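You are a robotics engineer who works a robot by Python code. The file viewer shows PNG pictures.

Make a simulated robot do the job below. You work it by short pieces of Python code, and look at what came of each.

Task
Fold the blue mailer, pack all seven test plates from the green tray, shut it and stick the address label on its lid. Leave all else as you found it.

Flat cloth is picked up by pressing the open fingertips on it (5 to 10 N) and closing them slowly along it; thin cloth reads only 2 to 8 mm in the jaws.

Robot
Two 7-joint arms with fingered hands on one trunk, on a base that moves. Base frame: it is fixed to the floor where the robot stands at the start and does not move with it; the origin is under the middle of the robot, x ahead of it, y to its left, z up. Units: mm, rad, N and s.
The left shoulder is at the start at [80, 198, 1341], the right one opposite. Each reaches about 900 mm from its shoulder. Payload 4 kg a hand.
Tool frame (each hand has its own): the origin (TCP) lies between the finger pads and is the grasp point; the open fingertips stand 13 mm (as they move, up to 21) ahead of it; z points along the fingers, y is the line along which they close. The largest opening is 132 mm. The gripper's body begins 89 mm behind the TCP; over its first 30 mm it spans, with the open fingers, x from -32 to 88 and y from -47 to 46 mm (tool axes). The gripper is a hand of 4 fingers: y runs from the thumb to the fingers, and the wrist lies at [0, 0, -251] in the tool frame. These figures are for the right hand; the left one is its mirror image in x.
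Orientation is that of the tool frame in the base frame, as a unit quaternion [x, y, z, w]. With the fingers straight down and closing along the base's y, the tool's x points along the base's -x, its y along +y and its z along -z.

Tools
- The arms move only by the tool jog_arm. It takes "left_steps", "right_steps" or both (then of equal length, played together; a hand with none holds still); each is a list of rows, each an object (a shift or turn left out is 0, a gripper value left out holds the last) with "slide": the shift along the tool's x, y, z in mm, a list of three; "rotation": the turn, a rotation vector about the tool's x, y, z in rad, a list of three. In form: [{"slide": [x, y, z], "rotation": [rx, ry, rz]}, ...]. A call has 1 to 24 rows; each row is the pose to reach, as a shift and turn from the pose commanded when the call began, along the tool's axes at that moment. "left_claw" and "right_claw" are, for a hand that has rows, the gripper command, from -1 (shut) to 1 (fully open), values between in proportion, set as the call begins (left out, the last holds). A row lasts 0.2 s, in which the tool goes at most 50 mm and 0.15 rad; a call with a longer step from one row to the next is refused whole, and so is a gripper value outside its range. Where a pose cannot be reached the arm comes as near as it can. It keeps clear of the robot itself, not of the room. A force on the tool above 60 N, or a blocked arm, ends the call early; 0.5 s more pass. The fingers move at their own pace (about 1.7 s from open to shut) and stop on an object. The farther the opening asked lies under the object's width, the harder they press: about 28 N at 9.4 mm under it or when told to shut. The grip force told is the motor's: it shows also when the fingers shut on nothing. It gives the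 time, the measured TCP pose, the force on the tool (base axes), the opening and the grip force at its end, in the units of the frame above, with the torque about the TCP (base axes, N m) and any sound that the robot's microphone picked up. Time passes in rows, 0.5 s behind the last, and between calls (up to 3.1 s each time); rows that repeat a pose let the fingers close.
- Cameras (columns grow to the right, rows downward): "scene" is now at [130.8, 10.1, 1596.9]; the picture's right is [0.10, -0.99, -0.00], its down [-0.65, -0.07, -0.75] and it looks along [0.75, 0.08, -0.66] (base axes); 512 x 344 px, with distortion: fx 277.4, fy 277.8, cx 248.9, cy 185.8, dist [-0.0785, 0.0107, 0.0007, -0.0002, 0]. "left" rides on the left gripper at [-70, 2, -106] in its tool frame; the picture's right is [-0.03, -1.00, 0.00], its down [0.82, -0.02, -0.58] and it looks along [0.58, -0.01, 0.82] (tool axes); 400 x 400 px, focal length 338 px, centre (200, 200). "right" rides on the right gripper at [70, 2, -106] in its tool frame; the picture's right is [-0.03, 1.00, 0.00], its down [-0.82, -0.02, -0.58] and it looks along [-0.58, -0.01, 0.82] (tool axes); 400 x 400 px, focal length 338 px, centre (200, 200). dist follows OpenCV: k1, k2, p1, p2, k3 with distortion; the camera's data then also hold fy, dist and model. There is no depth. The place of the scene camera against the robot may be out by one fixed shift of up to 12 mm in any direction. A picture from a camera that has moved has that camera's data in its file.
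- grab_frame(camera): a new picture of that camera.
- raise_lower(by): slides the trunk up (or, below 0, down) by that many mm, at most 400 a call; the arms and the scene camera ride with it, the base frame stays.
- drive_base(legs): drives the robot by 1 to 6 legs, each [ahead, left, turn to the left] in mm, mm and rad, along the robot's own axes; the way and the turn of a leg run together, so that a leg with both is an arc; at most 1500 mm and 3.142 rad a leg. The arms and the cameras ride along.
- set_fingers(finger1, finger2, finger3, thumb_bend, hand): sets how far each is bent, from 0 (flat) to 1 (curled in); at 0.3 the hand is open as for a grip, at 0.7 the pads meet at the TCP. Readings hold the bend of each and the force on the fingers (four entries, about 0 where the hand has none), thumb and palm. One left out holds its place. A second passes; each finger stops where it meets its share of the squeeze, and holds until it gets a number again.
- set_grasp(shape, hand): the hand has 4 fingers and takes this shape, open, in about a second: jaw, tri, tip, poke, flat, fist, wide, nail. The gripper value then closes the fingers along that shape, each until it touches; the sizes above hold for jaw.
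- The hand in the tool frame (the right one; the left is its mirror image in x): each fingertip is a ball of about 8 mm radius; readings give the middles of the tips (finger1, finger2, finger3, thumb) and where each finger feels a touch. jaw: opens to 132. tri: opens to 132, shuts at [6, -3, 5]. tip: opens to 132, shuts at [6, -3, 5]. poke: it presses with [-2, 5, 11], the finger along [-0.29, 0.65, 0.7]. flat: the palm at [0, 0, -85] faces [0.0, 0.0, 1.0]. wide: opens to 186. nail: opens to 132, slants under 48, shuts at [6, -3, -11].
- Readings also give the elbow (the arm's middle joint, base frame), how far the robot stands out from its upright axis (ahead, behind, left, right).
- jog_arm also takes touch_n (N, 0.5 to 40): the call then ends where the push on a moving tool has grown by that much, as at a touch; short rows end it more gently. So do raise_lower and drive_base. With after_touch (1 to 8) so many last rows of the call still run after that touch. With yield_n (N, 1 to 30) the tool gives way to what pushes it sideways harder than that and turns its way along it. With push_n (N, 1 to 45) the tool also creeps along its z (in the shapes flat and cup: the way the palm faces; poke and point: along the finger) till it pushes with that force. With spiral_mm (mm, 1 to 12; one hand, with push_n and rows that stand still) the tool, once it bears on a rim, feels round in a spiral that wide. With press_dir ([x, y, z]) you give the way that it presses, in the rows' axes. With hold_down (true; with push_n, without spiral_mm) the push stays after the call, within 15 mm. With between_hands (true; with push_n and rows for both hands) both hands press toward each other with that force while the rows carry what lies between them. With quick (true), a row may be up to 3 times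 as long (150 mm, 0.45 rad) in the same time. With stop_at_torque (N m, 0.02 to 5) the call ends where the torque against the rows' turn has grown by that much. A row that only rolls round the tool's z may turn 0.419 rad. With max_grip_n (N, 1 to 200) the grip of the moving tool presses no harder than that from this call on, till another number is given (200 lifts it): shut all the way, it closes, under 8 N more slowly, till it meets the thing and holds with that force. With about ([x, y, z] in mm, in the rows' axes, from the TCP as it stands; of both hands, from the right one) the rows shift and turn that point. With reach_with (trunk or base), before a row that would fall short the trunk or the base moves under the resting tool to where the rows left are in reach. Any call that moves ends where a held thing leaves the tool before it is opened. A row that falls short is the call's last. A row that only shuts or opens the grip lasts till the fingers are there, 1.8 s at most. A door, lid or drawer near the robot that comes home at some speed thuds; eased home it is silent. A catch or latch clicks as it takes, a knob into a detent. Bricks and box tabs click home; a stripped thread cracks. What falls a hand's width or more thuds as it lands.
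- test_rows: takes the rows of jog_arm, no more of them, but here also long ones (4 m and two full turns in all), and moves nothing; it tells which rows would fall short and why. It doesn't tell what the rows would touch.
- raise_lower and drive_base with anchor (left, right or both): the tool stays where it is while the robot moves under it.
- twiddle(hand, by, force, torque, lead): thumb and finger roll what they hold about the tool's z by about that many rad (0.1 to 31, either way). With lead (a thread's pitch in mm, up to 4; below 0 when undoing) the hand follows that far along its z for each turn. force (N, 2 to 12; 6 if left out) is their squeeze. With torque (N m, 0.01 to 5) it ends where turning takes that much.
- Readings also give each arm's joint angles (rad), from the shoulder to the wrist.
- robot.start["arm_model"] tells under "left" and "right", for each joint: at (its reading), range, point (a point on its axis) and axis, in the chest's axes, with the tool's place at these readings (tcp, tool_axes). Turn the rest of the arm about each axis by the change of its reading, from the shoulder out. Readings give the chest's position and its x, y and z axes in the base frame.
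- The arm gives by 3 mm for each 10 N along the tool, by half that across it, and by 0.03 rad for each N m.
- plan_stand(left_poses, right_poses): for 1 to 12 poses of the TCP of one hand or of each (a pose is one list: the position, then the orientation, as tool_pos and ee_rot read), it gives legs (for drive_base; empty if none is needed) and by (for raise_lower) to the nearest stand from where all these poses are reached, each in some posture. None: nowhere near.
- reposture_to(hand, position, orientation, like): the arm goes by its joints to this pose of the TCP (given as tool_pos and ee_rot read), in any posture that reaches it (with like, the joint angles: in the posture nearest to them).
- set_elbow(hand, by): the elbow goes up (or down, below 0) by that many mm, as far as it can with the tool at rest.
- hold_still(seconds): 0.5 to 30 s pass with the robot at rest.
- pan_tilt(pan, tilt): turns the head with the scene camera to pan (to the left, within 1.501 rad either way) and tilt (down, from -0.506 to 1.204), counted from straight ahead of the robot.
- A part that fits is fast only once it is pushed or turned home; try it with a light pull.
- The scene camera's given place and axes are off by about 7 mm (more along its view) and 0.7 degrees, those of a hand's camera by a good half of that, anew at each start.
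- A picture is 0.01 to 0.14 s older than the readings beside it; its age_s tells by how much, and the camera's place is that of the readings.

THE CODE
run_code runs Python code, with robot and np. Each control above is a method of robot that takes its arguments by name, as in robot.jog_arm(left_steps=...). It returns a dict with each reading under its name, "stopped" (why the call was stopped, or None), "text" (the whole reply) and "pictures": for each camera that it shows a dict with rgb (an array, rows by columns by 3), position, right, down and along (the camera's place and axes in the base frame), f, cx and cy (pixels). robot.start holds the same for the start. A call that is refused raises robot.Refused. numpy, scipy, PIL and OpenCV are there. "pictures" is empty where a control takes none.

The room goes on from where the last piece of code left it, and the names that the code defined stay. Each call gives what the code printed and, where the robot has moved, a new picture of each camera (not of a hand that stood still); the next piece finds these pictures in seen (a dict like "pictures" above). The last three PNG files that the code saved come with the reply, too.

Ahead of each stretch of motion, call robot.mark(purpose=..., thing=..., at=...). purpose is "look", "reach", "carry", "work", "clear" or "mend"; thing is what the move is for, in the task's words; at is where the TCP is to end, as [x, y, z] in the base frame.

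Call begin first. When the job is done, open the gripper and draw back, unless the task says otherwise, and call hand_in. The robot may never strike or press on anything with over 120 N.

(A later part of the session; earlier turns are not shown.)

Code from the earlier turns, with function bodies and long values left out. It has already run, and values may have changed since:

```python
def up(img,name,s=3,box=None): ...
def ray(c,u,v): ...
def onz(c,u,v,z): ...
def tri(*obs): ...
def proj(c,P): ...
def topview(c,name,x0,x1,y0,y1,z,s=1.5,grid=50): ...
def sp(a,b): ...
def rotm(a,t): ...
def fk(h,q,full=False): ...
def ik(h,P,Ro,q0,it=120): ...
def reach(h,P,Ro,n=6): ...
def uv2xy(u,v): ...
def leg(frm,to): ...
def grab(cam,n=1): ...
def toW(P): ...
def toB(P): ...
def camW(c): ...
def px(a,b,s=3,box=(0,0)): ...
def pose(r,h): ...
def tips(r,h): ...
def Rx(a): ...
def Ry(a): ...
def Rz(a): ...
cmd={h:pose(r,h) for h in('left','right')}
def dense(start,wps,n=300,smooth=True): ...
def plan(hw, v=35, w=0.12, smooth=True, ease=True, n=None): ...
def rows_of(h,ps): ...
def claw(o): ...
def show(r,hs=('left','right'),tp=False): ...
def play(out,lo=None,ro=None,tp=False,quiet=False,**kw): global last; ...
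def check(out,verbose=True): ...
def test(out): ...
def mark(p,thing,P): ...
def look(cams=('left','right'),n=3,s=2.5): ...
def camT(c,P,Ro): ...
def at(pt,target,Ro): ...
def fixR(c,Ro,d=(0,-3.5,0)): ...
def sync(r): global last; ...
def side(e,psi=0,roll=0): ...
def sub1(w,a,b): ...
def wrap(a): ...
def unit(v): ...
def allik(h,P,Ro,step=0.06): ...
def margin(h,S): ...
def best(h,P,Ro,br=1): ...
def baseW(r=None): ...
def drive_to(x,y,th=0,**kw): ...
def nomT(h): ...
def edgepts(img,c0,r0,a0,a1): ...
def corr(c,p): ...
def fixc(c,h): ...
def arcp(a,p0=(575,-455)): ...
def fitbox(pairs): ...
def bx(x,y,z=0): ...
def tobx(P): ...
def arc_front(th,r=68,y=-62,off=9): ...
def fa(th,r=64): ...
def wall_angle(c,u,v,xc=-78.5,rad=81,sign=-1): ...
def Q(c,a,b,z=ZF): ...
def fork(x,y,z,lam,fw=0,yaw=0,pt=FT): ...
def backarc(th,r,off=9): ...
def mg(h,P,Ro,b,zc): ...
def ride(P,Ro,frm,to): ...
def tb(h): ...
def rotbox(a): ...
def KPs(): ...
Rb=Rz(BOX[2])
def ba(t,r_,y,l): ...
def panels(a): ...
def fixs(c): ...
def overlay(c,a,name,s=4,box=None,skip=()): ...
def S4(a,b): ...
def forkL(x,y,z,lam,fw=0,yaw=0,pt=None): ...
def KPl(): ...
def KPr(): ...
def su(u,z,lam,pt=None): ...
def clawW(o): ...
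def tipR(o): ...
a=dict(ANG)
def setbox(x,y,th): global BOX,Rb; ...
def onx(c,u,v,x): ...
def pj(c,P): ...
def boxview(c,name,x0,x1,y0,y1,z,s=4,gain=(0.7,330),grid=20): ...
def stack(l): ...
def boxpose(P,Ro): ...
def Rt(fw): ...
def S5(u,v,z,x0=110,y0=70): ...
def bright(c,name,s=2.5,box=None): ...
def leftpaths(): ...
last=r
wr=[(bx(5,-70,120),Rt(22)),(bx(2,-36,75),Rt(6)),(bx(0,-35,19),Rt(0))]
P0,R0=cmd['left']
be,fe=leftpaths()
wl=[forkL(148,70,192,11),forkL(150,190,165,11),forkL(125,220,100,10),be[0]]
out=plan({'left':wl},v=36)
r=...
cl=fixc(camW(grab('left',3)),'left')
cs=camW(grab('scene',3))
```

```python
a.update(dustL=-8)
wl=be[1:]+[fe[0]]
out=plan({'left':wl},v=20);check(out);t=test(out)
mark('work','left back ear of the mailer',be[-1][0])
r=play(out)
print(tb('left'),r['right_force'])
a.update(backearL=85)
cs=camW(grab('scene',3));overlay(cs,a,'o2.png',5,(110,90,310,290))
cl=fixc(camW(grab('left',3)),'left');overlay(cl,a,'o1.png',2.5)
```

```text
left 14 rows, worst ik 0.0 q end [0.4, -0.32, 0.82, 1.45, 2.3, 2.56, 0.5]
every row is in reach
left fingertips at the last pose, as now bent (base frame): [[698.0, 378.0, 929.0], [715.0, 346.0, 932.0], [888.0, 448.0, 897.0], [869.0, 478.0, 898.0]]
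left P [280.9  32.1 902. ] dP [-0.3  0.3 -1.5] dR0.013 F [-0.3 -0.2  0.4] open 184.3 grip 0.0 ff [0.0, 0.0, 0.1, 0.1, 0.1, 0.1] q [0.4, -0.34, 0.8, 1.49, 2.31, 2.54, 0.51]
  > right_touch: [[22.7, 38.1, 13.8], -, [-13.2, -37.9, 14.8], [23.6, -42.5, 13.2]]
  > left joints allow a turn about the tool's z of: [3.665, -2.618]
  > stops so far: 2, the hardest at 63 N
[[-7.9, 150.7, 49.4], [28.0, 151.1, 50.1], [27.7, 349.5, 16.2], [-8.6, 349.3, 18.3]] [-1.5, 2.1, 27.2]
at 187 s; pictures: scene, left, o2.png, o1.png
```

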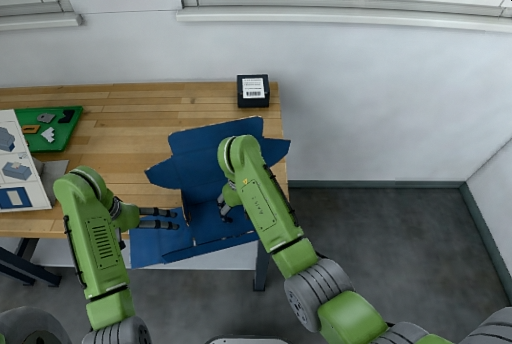

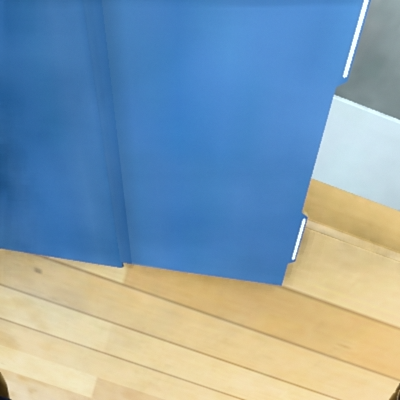

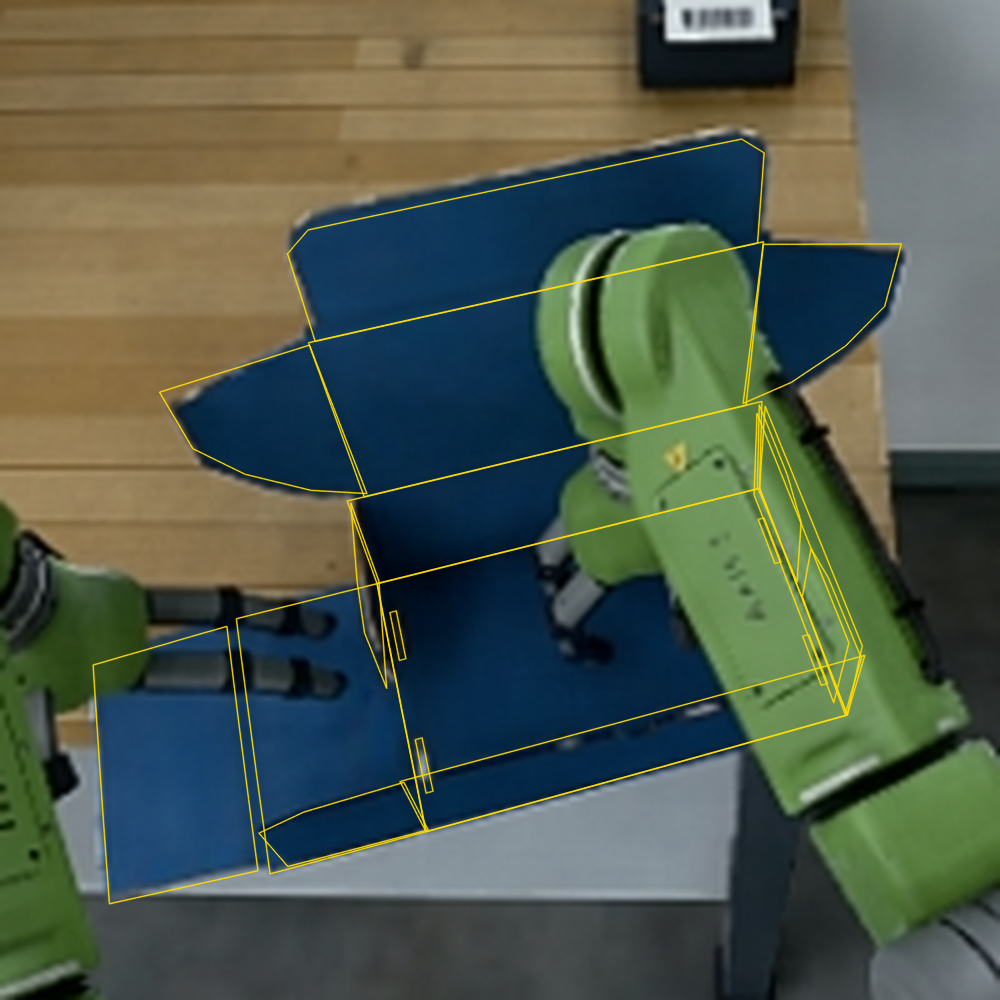

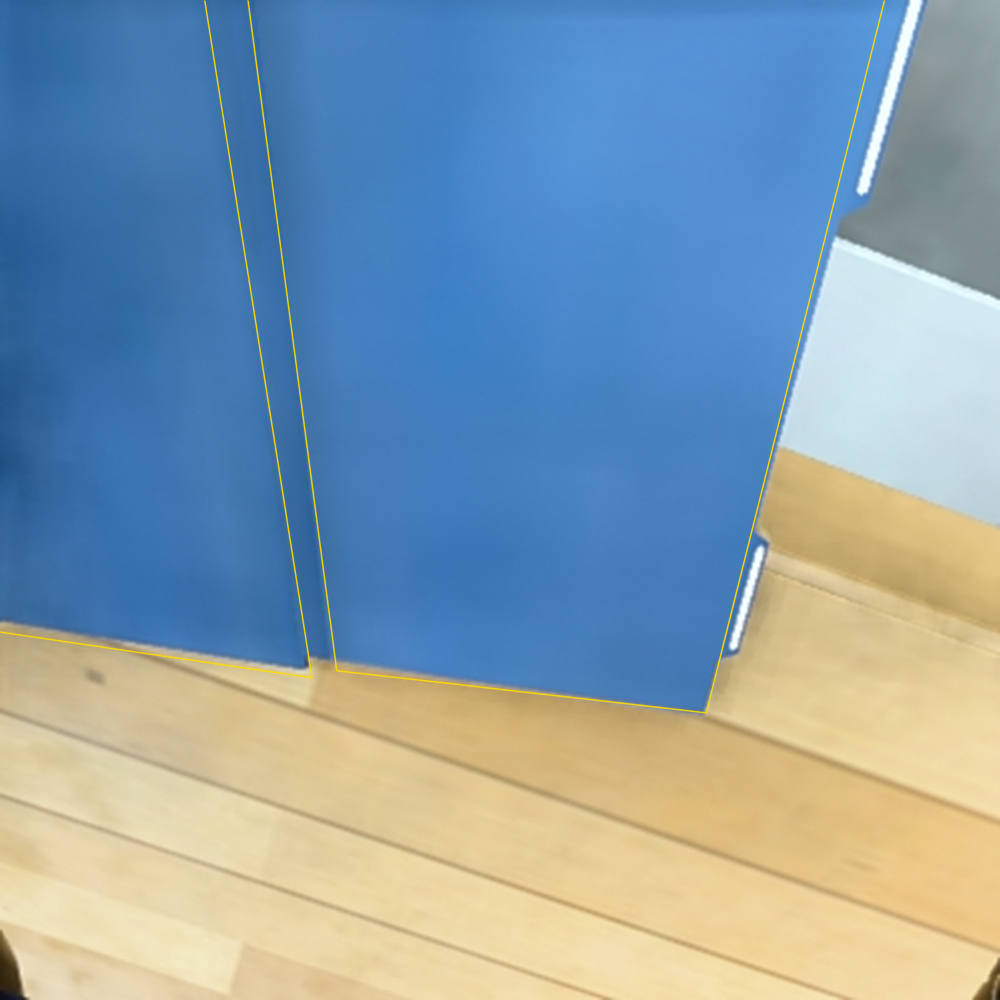

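```python
fe=[forkL(x,y,52,10) for x,y in [(-50,211),(-136,213),(-138,172),(-98,165),(-71,148),(-50,130),(-42,114),(-45,92),(-48,150)]]
out=plan({'left':fe},v=23);check(out);t=test(out)
if 'every row is in reach' in t['text']:
    mark('work','left front ear of the mailer',fe[-2][0])
    r=play(out)
    print(tb('left'),r['right_force'])
    a.update(frontearL=87)
    cs=camW(grab('scene',3));overlay(cs,a,'o2.png',5,(110,90,310,290))
```

```text
left 19 rows, worst ik 0.1 q end [0.41, -0.47, 0.84, 1.58, 2.27, 2.59, 0.47]
every row is in reach
left fingertips at the last pose, as now bent (base frame): [[678.0, 412.0, 928.0], [696.0, 381.0, 929.0], [868.0, 482.0, 897.0], [849.0, 513.0, 898.0]]
STOPPED: stopped in row 8 (left hand): the arm was blocked (arm near the robot's body); the commanded pose is now the measured one
left P [174.7  72.3 902.3] dP [0. 0. 0.] dR0.000 F [-0.4  0.2 -0.9] open 185.2 grip 0.0 ff [0.0, 0.0, 0.1, 0.0, 0.0, 0.0] q [0.69, -0.64, 0.92, 1.67, 2.24, 2.62, 0.16]
  > right_touch: [[21.8, 38.3, 13.6], -, [-13.4, -38.9, 14.0], [23.0, -42.0, 13.2]]
  > left joints allow a turn about the tool's z of: [0.524, -2.967]
  > stops so far: 3, the hardest at 63 N
  > stopped in row 8 (left hand): the arm was blocked (arm near the robot's body); the commanded pose is now the measured one
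[[-97.6, 220.0, 49.4], [-62.2, 219.5, 53.3], [-62.4, 419.0, 16.7], [-98.7, 418.7, 18.6]] [-2.6, 2.1, 26.2]
at 189 s; pictures: scene, left, o2.png
```

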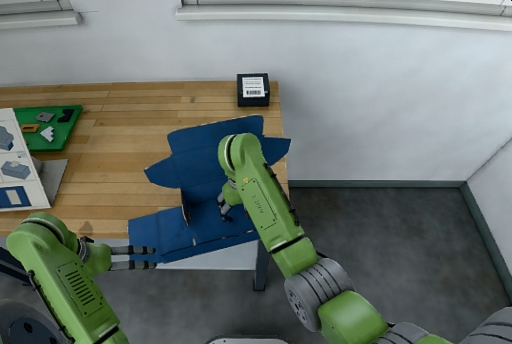

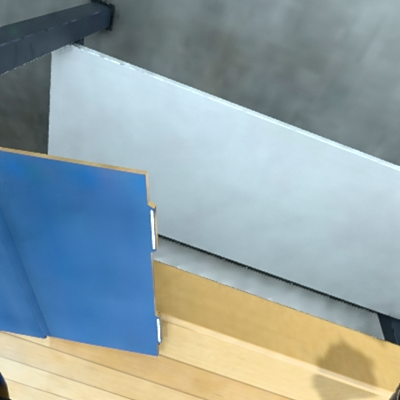

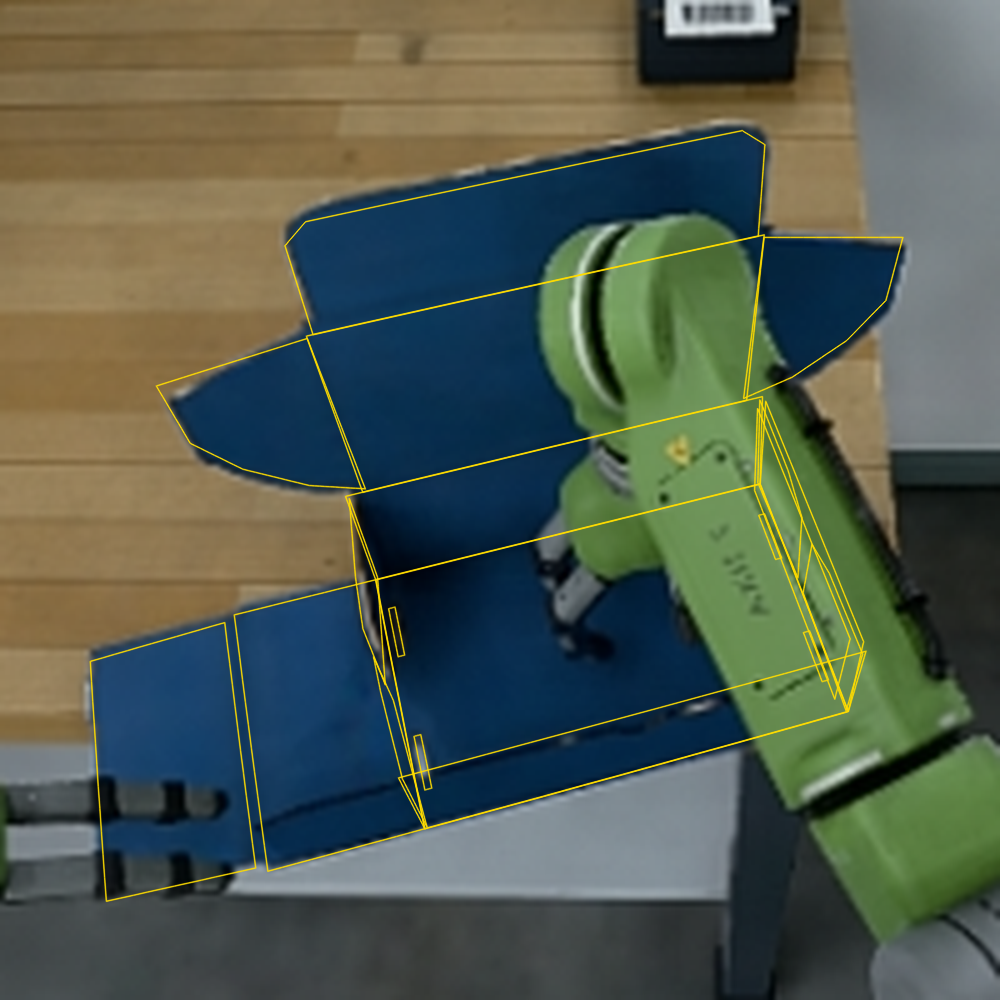

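```python
fe=[forkL(x,y,52,10) for x,y in [(-97,196),(-95,181),(-80,179),(-62,175),(-44,164),(-31,148),(-38,130),(-44,112),(-46,92),(-48,150)]]
out=plan({'left':fe},v=19);check(out);t=test(out)
mark('work','left front ear of the mailer',fe[-2][0])
r=play(out)
print(tb('left'),r['right_force'])
cs=camW(grab('scene',3));overlay(cs,a,'o2.png',5,(110,90,310,290))
```

```text
left 14 rows, worst ik 0.2 q end [0.41, -0.46, 0.83, 1.6, 2.24, 2.63, 0.43]
every row is in reach
left fingertips at the last pose, as now bent (base frame): [[676.0, 411.0, 930.0], [692.0, 380.0, 933.0], [866.0, 481.0, 898.0], [847.0, 512.0, 899.0]]
left P [244.2  17.9 901.7] dP [ 1.3 -2.2 -1.8] dR0.004 F [-1.2 -0.   0.1] open 185.6 grip 0.0 ff [0.1, 0.0, 0.1, 0.0, 0.0, 0.0] q [0.4, -0.45, 0.81, 1.62, 2.24, 2.64, 0.44]
  > right_touch: [[21.9, 38.8, 13.8], -, [-13.6, -39.5, 14.4], [22.4, -42.1, 12.7]]
  > left joints allow a turn about the tool's z of: [2.967, -2.618]
  > stops so far: 3, the hardest at 63 N
[[-47.6, 146.6, 51.7], [-11.9, 147.1, 52.5], [-11.0, 346.6, 15.7], [-47.3, 346.6, 18.2]] [-2.4, 0.8, 26.7]
at 193 s; pictures: scene, left, o2.png
```

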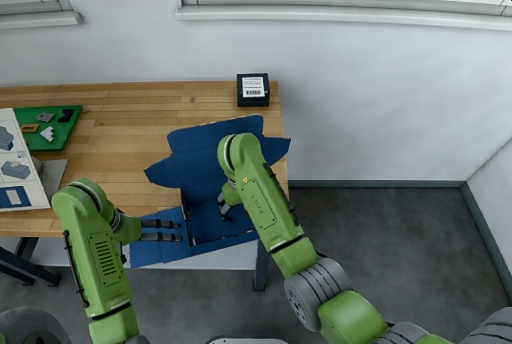

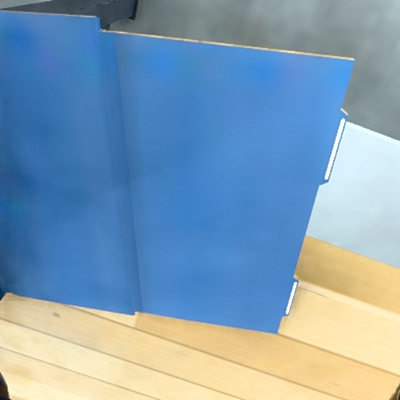

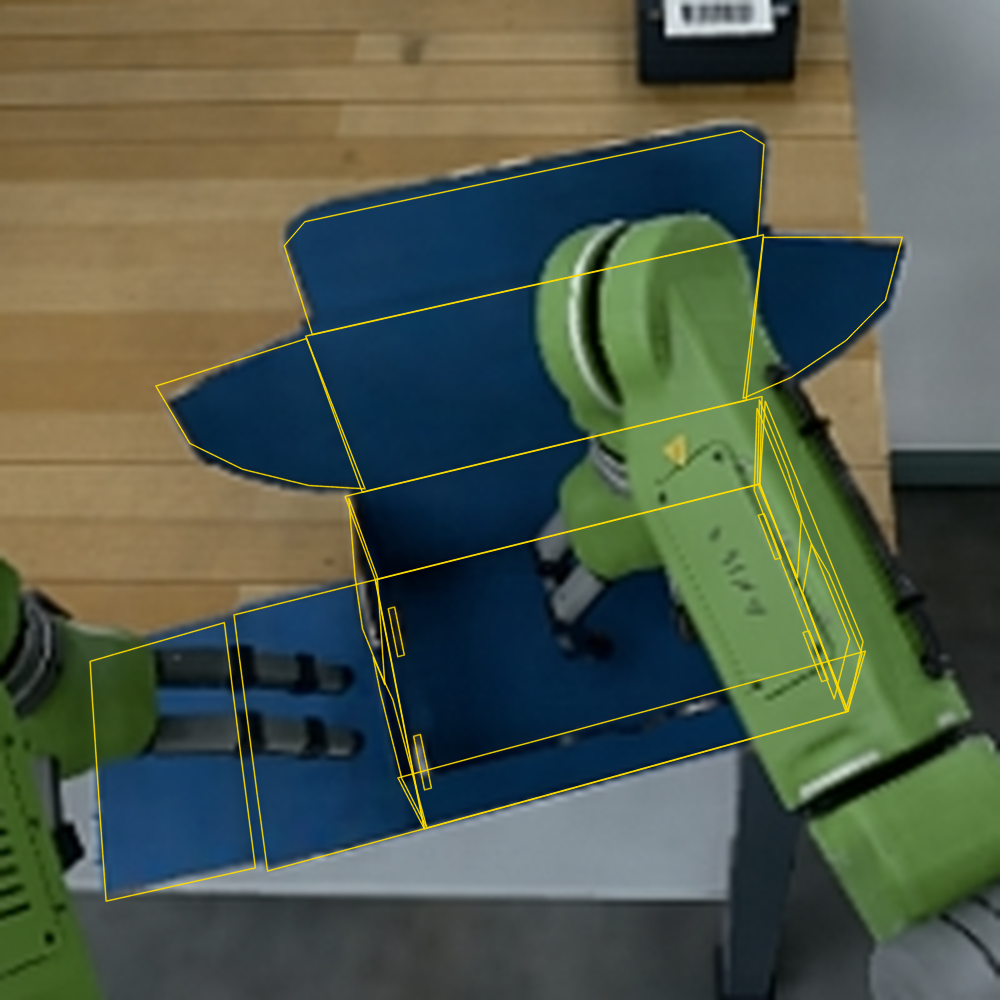

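```python
def suL(u,z,lam,x=-32,fw=0,pt=None): return forkL(x,119.5+u,z,lam,fw=fw,pt=pt)
w1=[suL(135,48,16,-38),suL(186,26,22),suL(190,-14,24)]
w2=[suL(165,-15,24),suL(141,-12,24),suL(123,52,23,-28),suL(83,104,21,-24),suL(31,130,17,-20),suL(-16,132,13,-18)]
out=plan({'left':w1},v=32);check(out);t=test(out)
for P,Ro in w1+w2: print([tobx(P+Ro@np.array(t)).round().tolist() for t in last['left_fingertips']][:3], (P+Ro@np.array(last['left_fingertips'][1])).round())
mark('reach','left side wall of the mailer',w1[-1][0])
r=play(out)
print(tb('left'))
cs=camW(grab('scene',3));overlay(cs,a,'o2.png',5,(70,110,270,310))
```

```text
left 8 rows, worst ik 0.0 q end [0.94, -0.05, 0.55, 1.13, 2.58, 2.4, 0.08]
every row is in reach
left fingertips at the last pose, as now bent (base frame): [[821.0, 478.0, 867.0], [839.0, 446.0, 867.0], [1000.0, 541.0, 785.0], [981.0, 571.0, 786.0]]
[[-38.0, 254.0, 50.0], [-2.0, 254.0, 50.0], [-2.0, 449.0, -7.0]] [267.  35. 931.]
[[-32.0, 305.0, 28.0], [4.0, 306.0, 28.0], [4.0, 493.0, -49.0]] [258.  86. 909.]
[[-32.0, 309.0, -12.0], [4.0, 310.0, -12.0], [4.0, 494.0, -96.0]] [257.  90. 869.]
[[-32.0, 284.0, -13.0], [4.0, 285.0, -13.0], [4.0, 469.0, -97.0]] [264.  66. 868.]
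[[-32.0, 260.0, -10.0], [4.0, 261.0, -10.0], [4.0, 445.0, -94.0]] [271.  43. 871.]
[[-28.0, 242.0, 54.0], [8.0, 243.0, 54.0], [8.0, 429.0, -26.0]] [280.  27. 935.]
[[-24.0, 202.0, 106.0], [12.0, 203.0, 106.0], [12.0, 391.0, 32.0]] [296. -10. 987.]
[[-20.0, 150.0, 132.0], [16.0, 150.0, 132.0], [16.0, 344.0, 71.0]] [ 315.  -59. 1013.]
[[-18.0, 103.0, 134.0], [18.0, 103.0, 134.0], [18.0, 301.0, 87.0]] [ 331. -104. 1015.]
left P [217.  165.6 813.4] dP [ 2.4 -2.3 -1.4] dR0.008 F [ 0.1 -0.3  0. ] open 185.7 grip 0.1 ff [0.1, 0.1, 0.0, 0.1, 0.0, 0.1] q [0.93, -0.05, 0.54, 1.14, 2.58, 2.4, 0.09]
  > right_touch: [[21.9, 39.7, 13.9], -, [-13.6, -39.2, 14.4], [22.5, -41.9, 14.1]]
  > left joints allow a turn about the tool's z of: [3.142, -2.967]
  > stops so far: 3, the hardest at 63 N
[[-30.4, 305.7, -14.1], [5.3, 306.3, -13.7], [6.2, 491.5, -96.6], [-30.1, 492.2, -94.0]]
at 195 s; pictures: scene, left, o2.png
```

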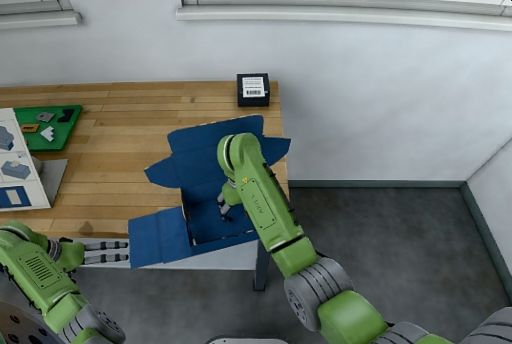

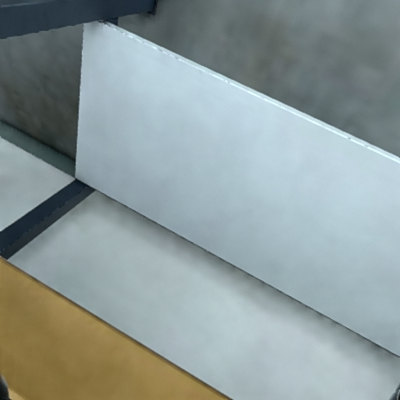

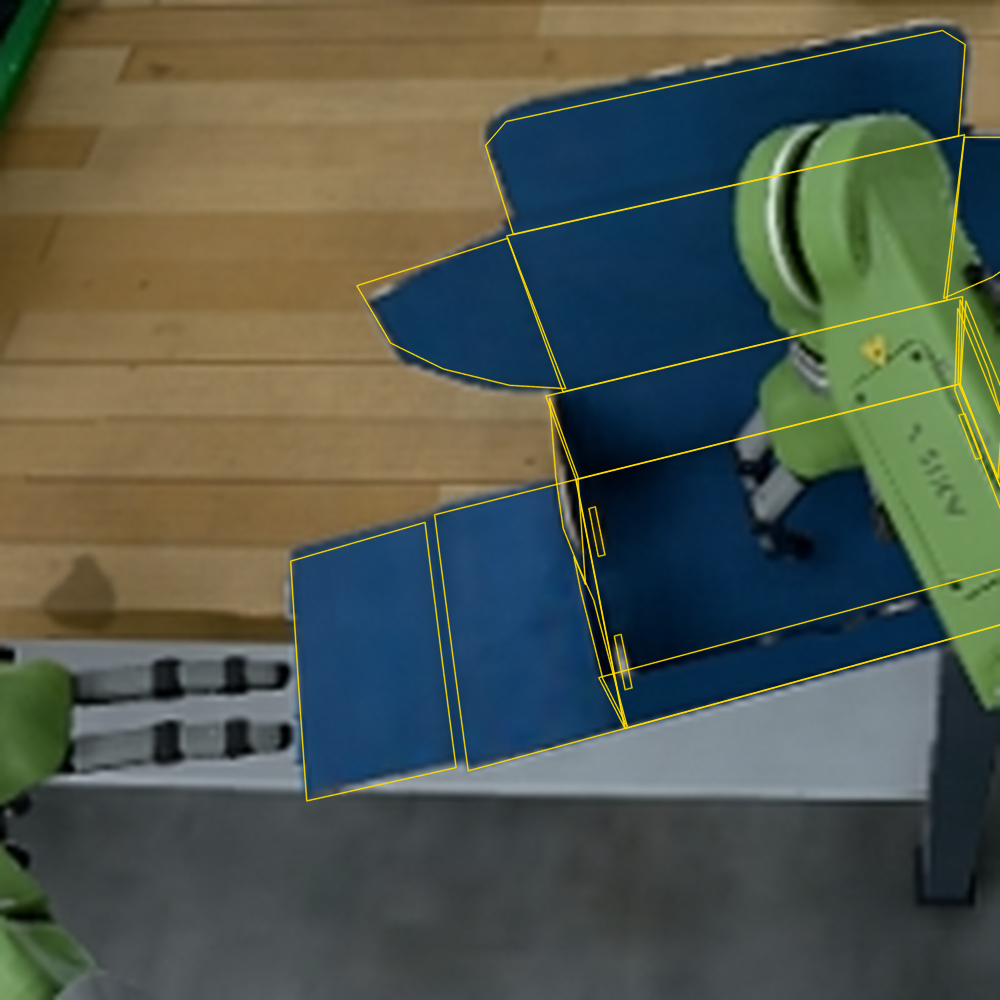

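```python
out=plan({'left':w2},v=26);check(out)
mark('work','left side wall of the mailer',w2[-1][0])
r=play(out)
print(tb('left'),r['right_force'])
a.update(sideL=90,rollL=35,frontearL=90,backearL=90)
cs=camW(grab('scene',3));overlay(cs,a,'o2.png',5,(110,90,310,290))
cl=fixc(camW(grab('left',3)),'left');overlay(cl,a,'o1.png',2.5)
```

```text
left 13 rows, worst ik 0.2 q end [0.3, -0.51, 1.23, 1.34, 2.12, 2.84, 0.4]
left P [285.5 -19.6 978.4] dP [-0.2 -2.4 -0. ] dR0.002 F [-0.2  2.4  1.8] open 184.5 grip 0.1 ff [1.9, 0.0, 0.1, 0.1, 0.0, 0.1] q [0.3, -0.48, 1.16, 1.39, 2.09, 2.88, 0.38]
  > left_touch: [[-22.0, 108.8, -7.8], -, -, -]
  > right_touch: [[23.5, 38.8, 14.2], -, [-14.5, -39.2, 14.1], [23.1, -42.0, 13.4]]
  > left joints allow a turn about the tool's z of: [1.047, -2.618]
  > stops so far: 3, the hardest at 63 N
[[-18.3, 102.0, 130.9], [16.0, 101.3, 133.0], [17.1, 298.3, 87.0], [-19.2, 298.3, 89.6]] [-2.9, 0.0, 27.0]
at 198 s; pictures: scene, left, o2.png, o1.png
```

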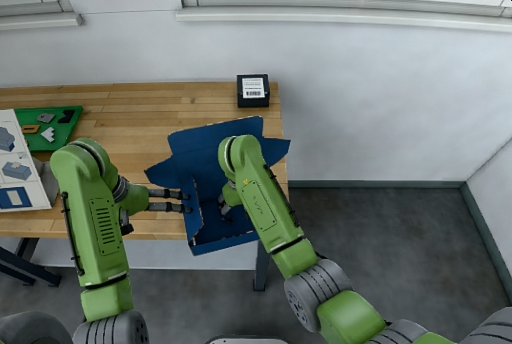

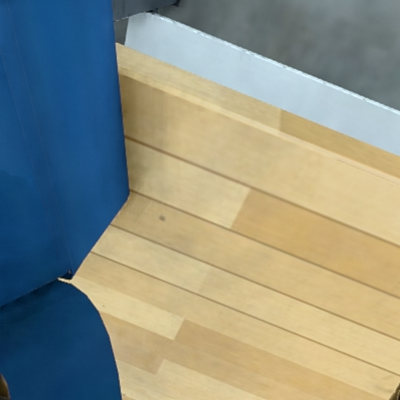

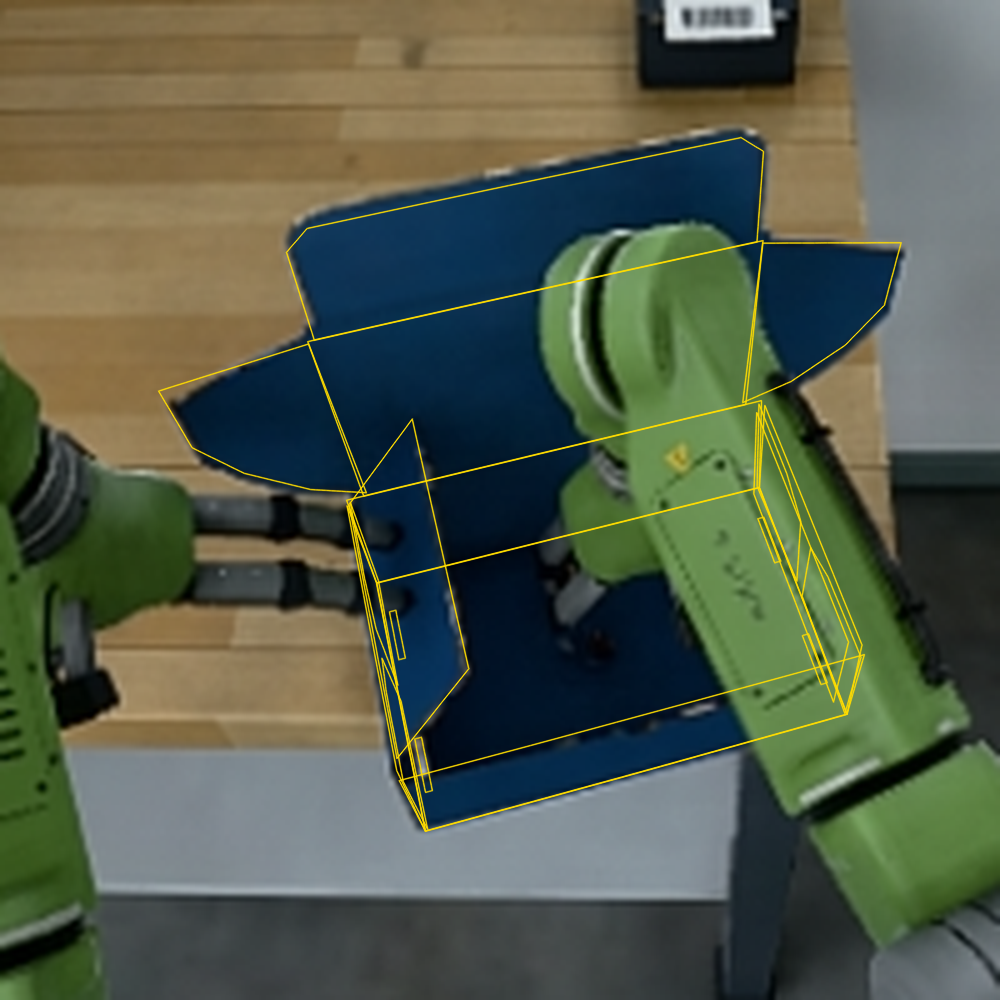

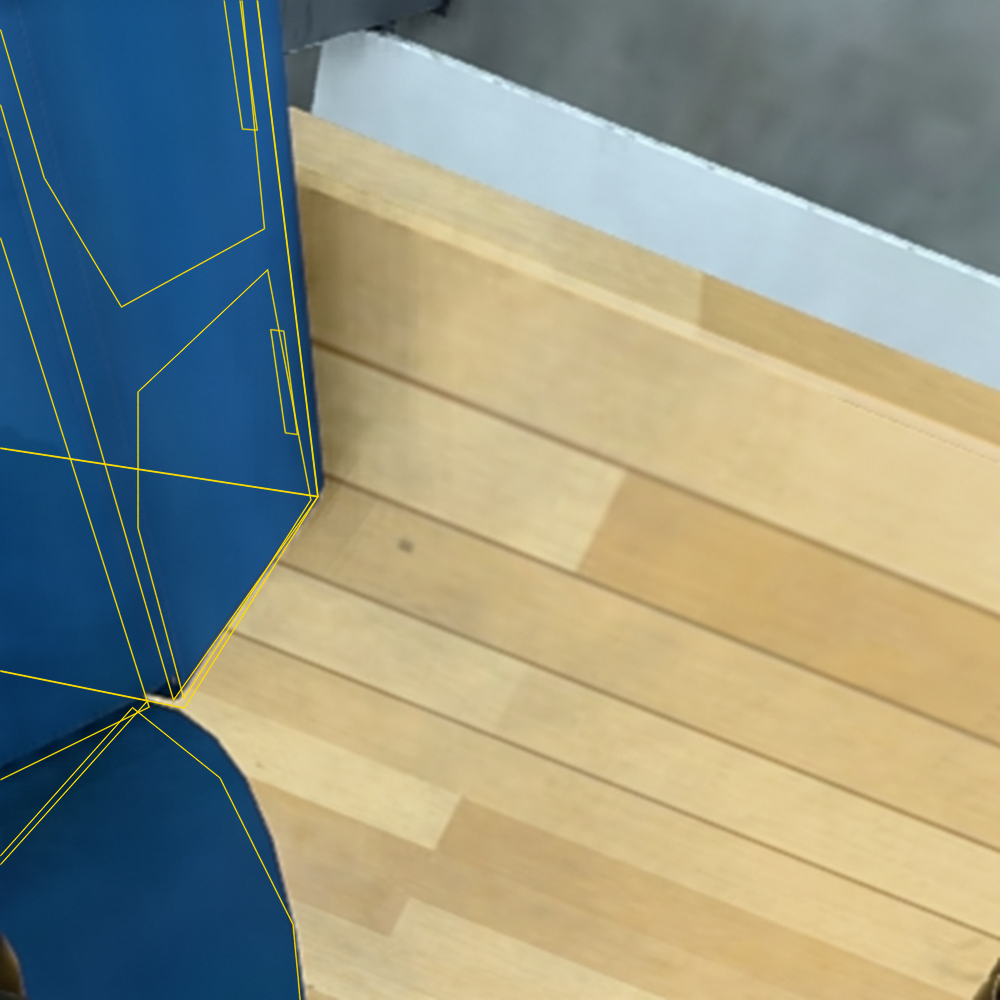

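```python
def tipL(o): return [-18.2,o/2+8,4.8]
o=34
w3=[suL(-22,126,8,-8,fw=30,pt=tipL(o))]
out=plan({'left':w3},n=9,ease=False);check(out)
mark('work','left side wall of the mailer',w3[-1][0])
r=play(out,lo=clawW(o),max_grip_n=28)
print(tb('left'),r['right_force'])
a.update(rollL=50)
cs=camW(grab('scene',3));overlay(cs,a,'o2.png',5,(110,90,310,290))
cl=fixc(camW(grab('left',3)),'left');overlay(cl,a,'o1.png',2.5)
```

```text
left 9 rows, worst ik 0.0 q end [-0.1, -0.42, 0.6, 2.14, 2.28, 2.23, 1.1]
left P [ 316.3  -90.  1015. ] dP [ 1.7 -2.1 -1.5] dR0.004 F [0.2 0.8 0.8] open 55.4 grip 0.1 ff [1.3, 0.0, 0.1, 0.0, 0.0, 0.0] q [-0.12, -0.48, 0.68, 2.09, 2.3, 2.19, 1.14]
  > left_touch: [[-23.3, 36.0, 9.6], -, -, -]
  > right_touch: [[21.7, 39.2, 13.6], -, [-14.8, -39.3, 15.7], [22.3, -42.1, 13.8]]
  > left joints allow a turn about the tool's z of: [4.363, -1.92]
  > stops so far: 3, the hardest at 63 N
[[-7.4, 90.7, 124.8], [25.4, 90.7, 141.9], [28.3, 149.8, 135.2], [-1.5, 160.6, 115.5]] [-1.9, 0.7, 27.5]
at 202 s; pictures: scene, left, o2.png, o1.png
```

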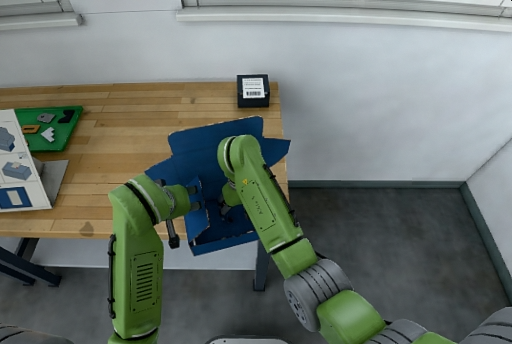

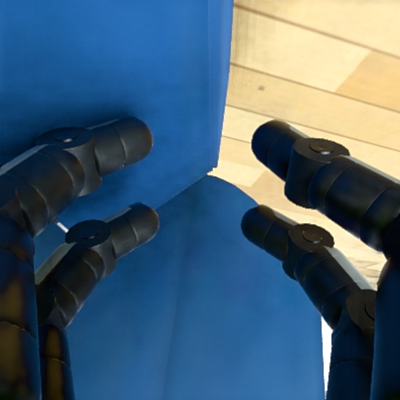

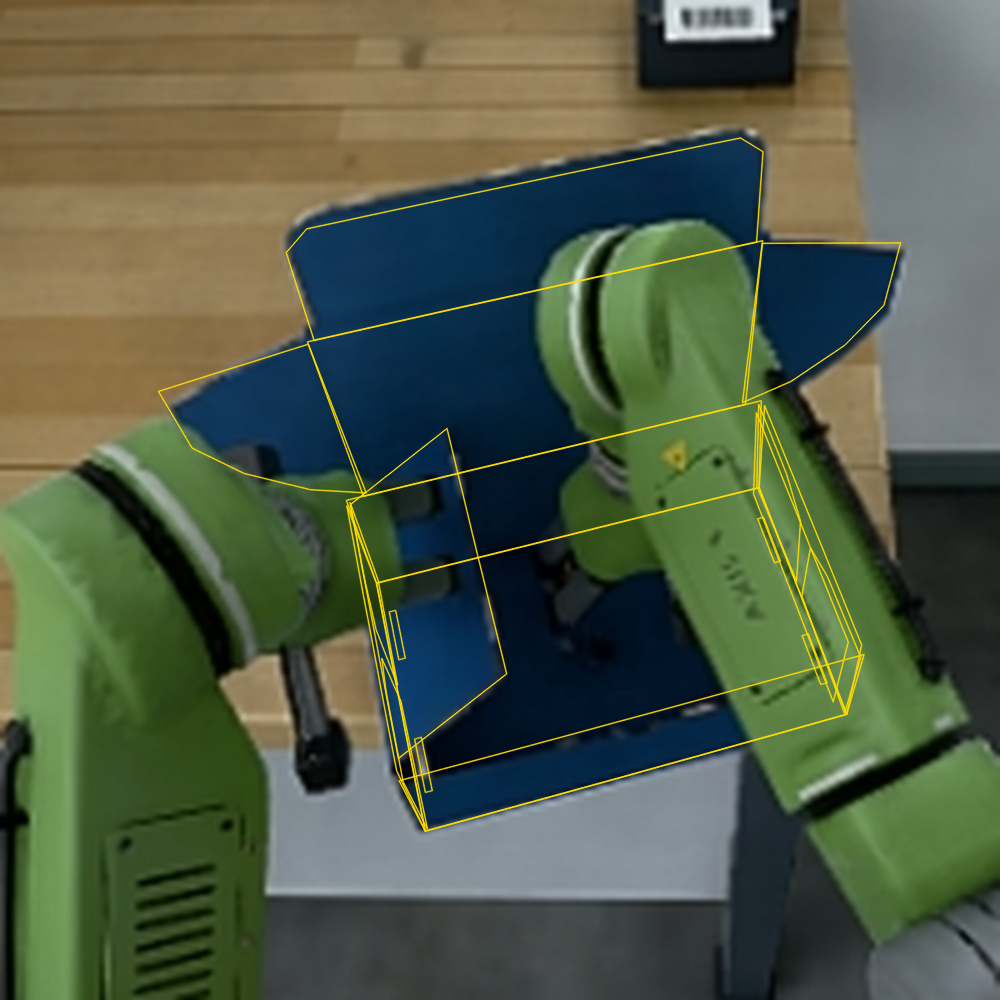

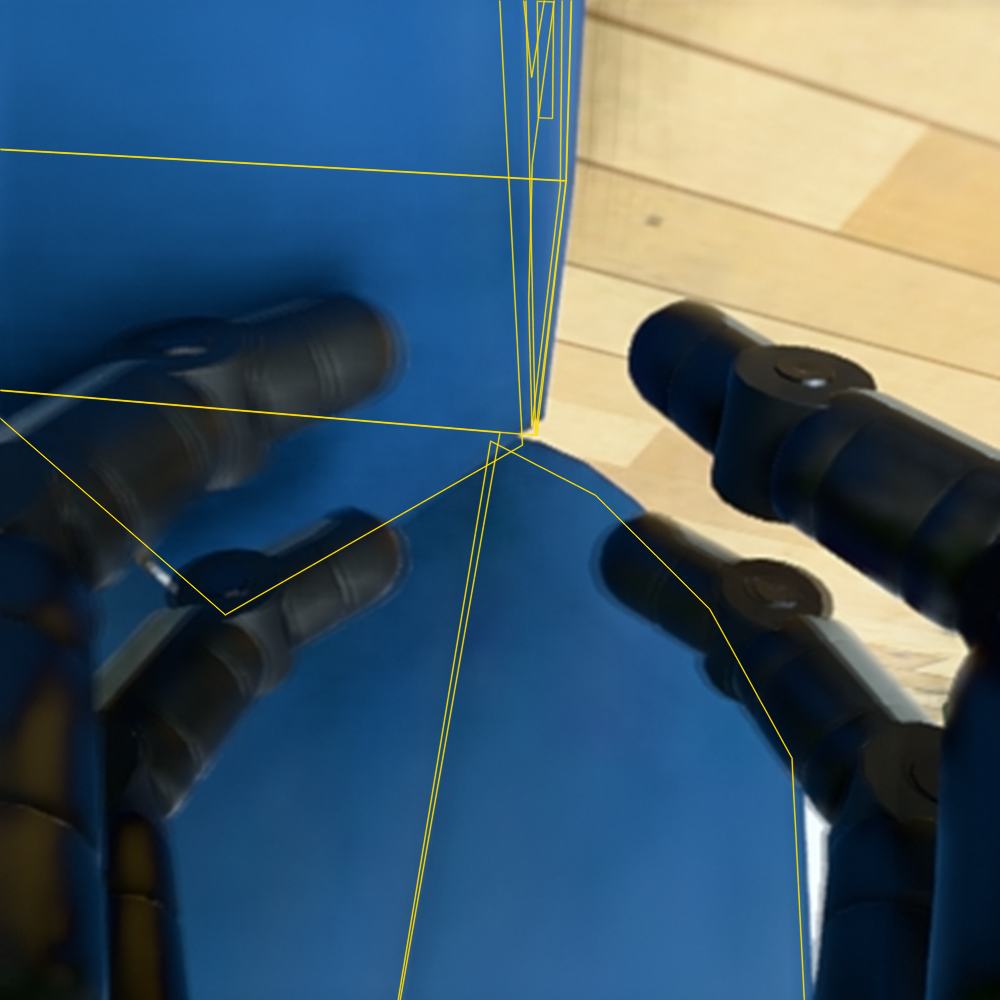

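```python
w4=[suL(-33,110,6,-4,fw=38,pt=tipL(o)),suL(-38,96,3,0,fw=46,pt=tipL(o)),suL(-37,83,0,2,fw=51,pt=tipL(o)),suL(-36,72,0,2,fw=52,pt=tipL(o))]
out=plan({'left':w4},v=10,w=0.07,ease=False);check(out);t=test(out)
mark('work','left side wall of the mailer',w4[-1][0])
r=play(out,touch_n=13)
print(tb('left'),r['right_force'],tobx(pose(r,'left')[0]))
a.update(rollL=130)
cs=camW(grab('scene',3));overlay(cs,a,'o2.png',5,(110,90,310,290))
cl=fixc(camW(grab('left',3)),'left');bright(cl,'o1.png')
```

```text
left 7 rows, worst ik 0.0 q end [-0.46, -0.53, 0.31, 2.17, 2.11, 1.49, 1.87]
every row is in reach
left fingertips at the last pose, as now bent (base frame): [[641.0, 333.0, 951.0], [654.0, 315.0, 979.0], [697.0, 340.0, 979.0], [687.0, 359.0, 950.0]]
left P [ 322.7 -104.6  971. ] dP [ 1.7 -3.5  1.4] dR0.003 F [-0.4  0.9  4.6] open 33.4 grip 0.1 ff [3.6, 0.1, 0.0, 0.1, 0.6, 0.0] q [-0.47, -0.53, 0.32, 2.16, 2.1, 1.49, 1.88]
  > left_touch: [[-21.9, 24.7, 15.0], -, -, [-17.4, -18.3, 4.9]]
  > right_touch: [[22.5, 38.8, 13.7], -, [-14.1, -39.5, 13.8], [22.1, -42.3, 12.6]]
  > left joints allow a turn about the tool's z of: [5.061, -1.047]
  > stops so far: 3, the hardest at 63 N
[[3.2, 78.6, 73.8], [24.6, 79.2, 101.6], [24.9, 129.4, 101.9], [4.6, 129.7, 72.6]] [-2.1, -0.2, 26.2] [ 10.  104.6  90.7]
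at 205 s; pictures: scene, left, o2.png, o1.png
```

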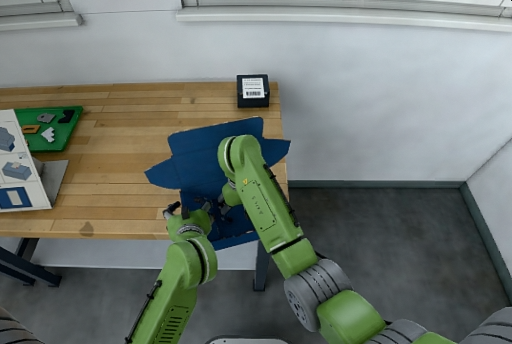

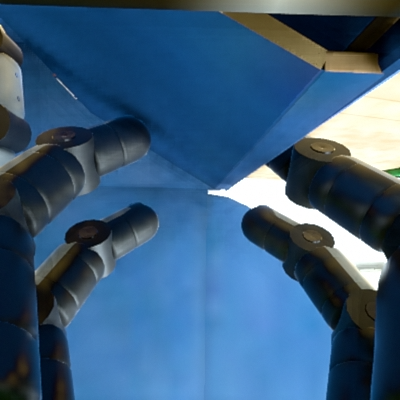

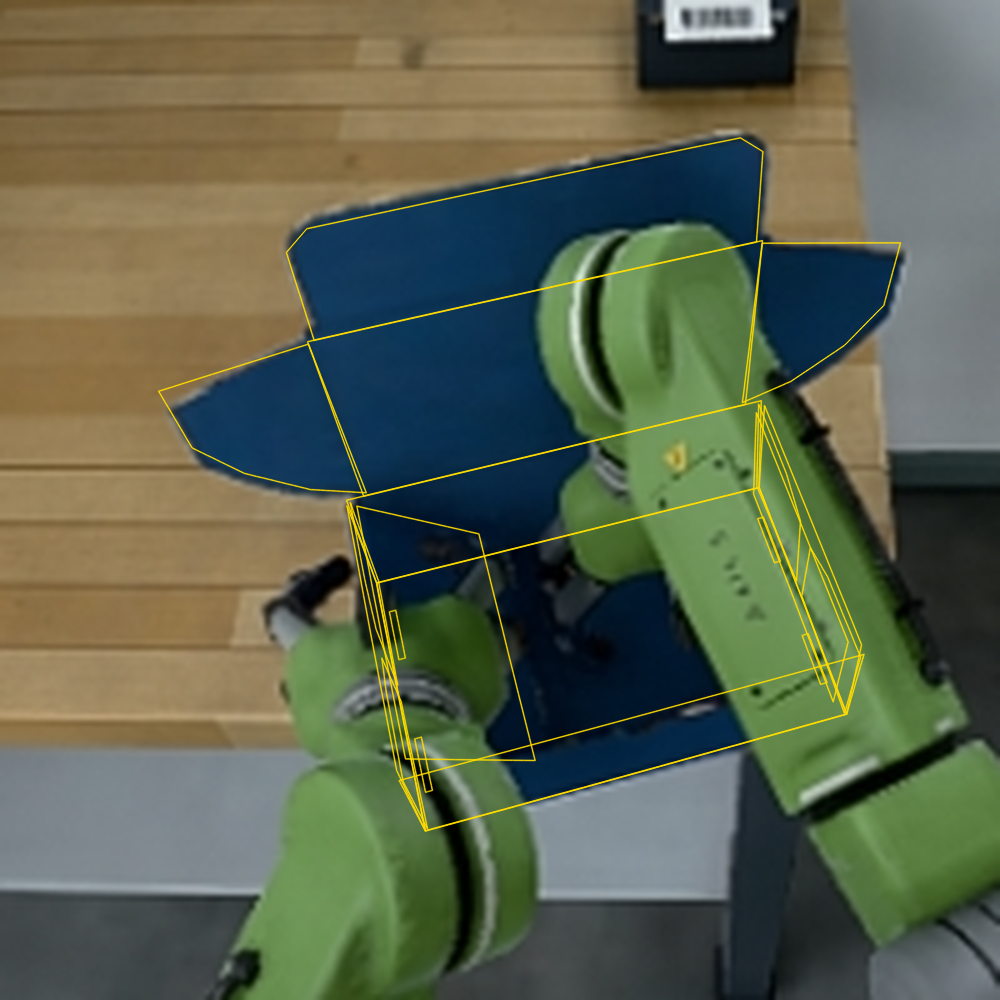

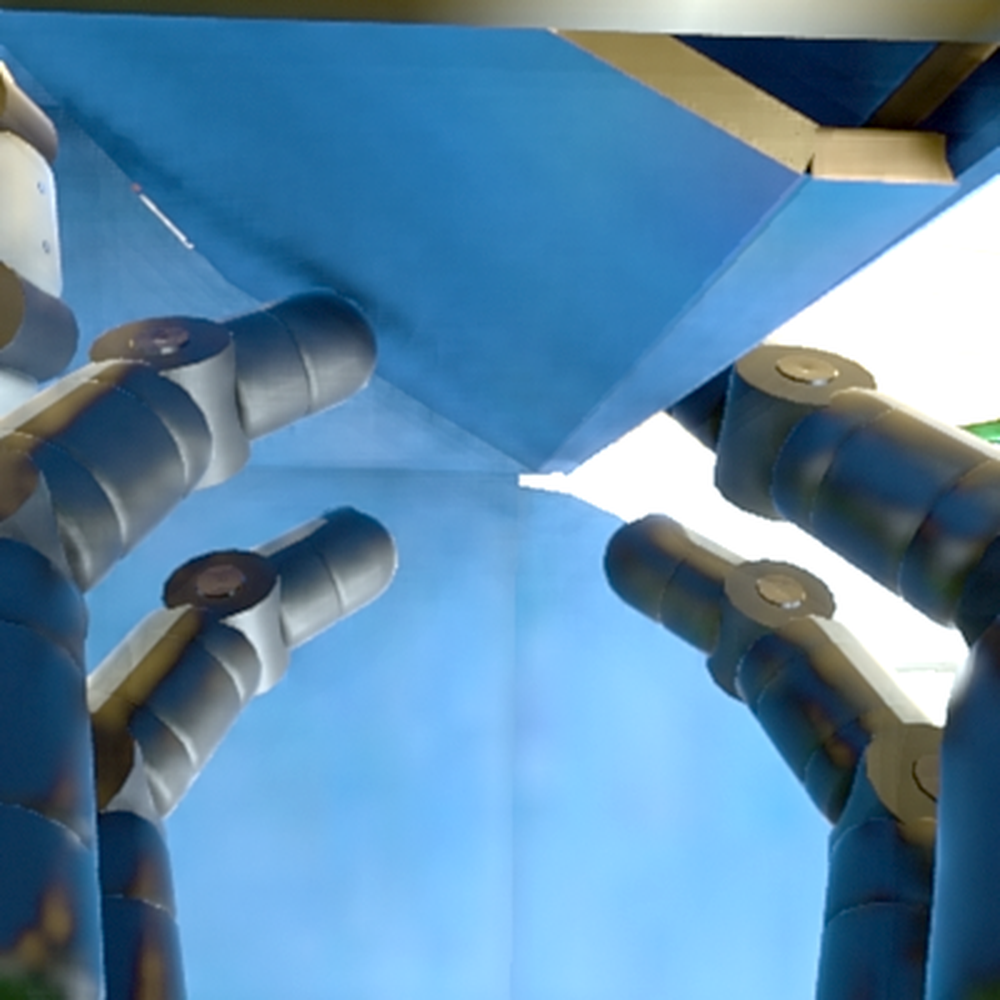

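```python
P0,R0=cmd['left']
tgt=P0+Rb@np.array([0,10.5,-4])
out=plan({'left':[(tgt,R0)]},n=3,ease=False);out['left']+=[out['left'][-1]]*2
mark('work','left side wall of the mailer',tgt)
r=play(out,lo=0,max_grip_n=28)
print(tb('left'),r['left_bend'])
if 'click' not in r['text']:
    r=play({'left':[cmd['left']]},lo=0);print(tb('left'),r['left_bend'])
cl=fixc(camW(grab('left',2)),'left');bright(cl,'o1.png')
```

```text
left P [320.2 -95.  964.4] dP [ 2.3 -4.  -1.2] dR0.003 F [ 0.6 -1.2  2.3] open 25.8 grip 5.6 ff [2.8, 0.0, 0.1, 0.0, 0.0, 0.0] q [-0.44, -0.55, 0.3, 2.17, 2.14, 1.44, 1.88]
  > left_touch: [[-23.6, 29.9, 13.1], -, -, -]
  > right_touch: [[23.0, 38.8, 13.4], -, [-14.8, -39.4, 14.5], [23.0, -42.3, 13.1]]
  > left joints allow a turn about the tool's z of: [5.061, -1.047]
  > stops so far: 3, the hardest at 63 N
[[3.8, 82.7, 67.0], [26.3, 107.9, 94.8], [26.4, 121.2, 95.4], [3.5, 139.6, 66.6]] [0.55, 0.7, 0.7, 0.59]
left P [319.4 -95.5 965.1] dP [ 1.5 -4.5 -0.5] dR0.003 F [ 1.4 -3.3  1.9] open 23.1 grip 4.7 ff [3.5, 0.0, 0.0, 0.1, 0.0, 0.0] q [-0.44, -0.55, 0.3, 2.17, 2.14, 1.44, 1.88]
  > left_touch: [[-23.7, 29.2, 13.3], -, -, -]
  > right_touch: [[22.7, 39.7, 13.5], -, [-14.1, -39.6, 14.1], [23.4, -42.6, 13.0]]
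  > left joints allow a turn about the tool's z of: [5.061, -1.047]
  > stops so far: 3, the hardest at 63 N
[[3.4, 84.3, 67.3], [24.1, 108.4, 97.0], [24.0, 120.1, 96.1], [1.8, 134.7, 67.9]] [0.57, 0.71, 0.71, 0.61]
at 207 s; pictures: scene, left, o1.png
```

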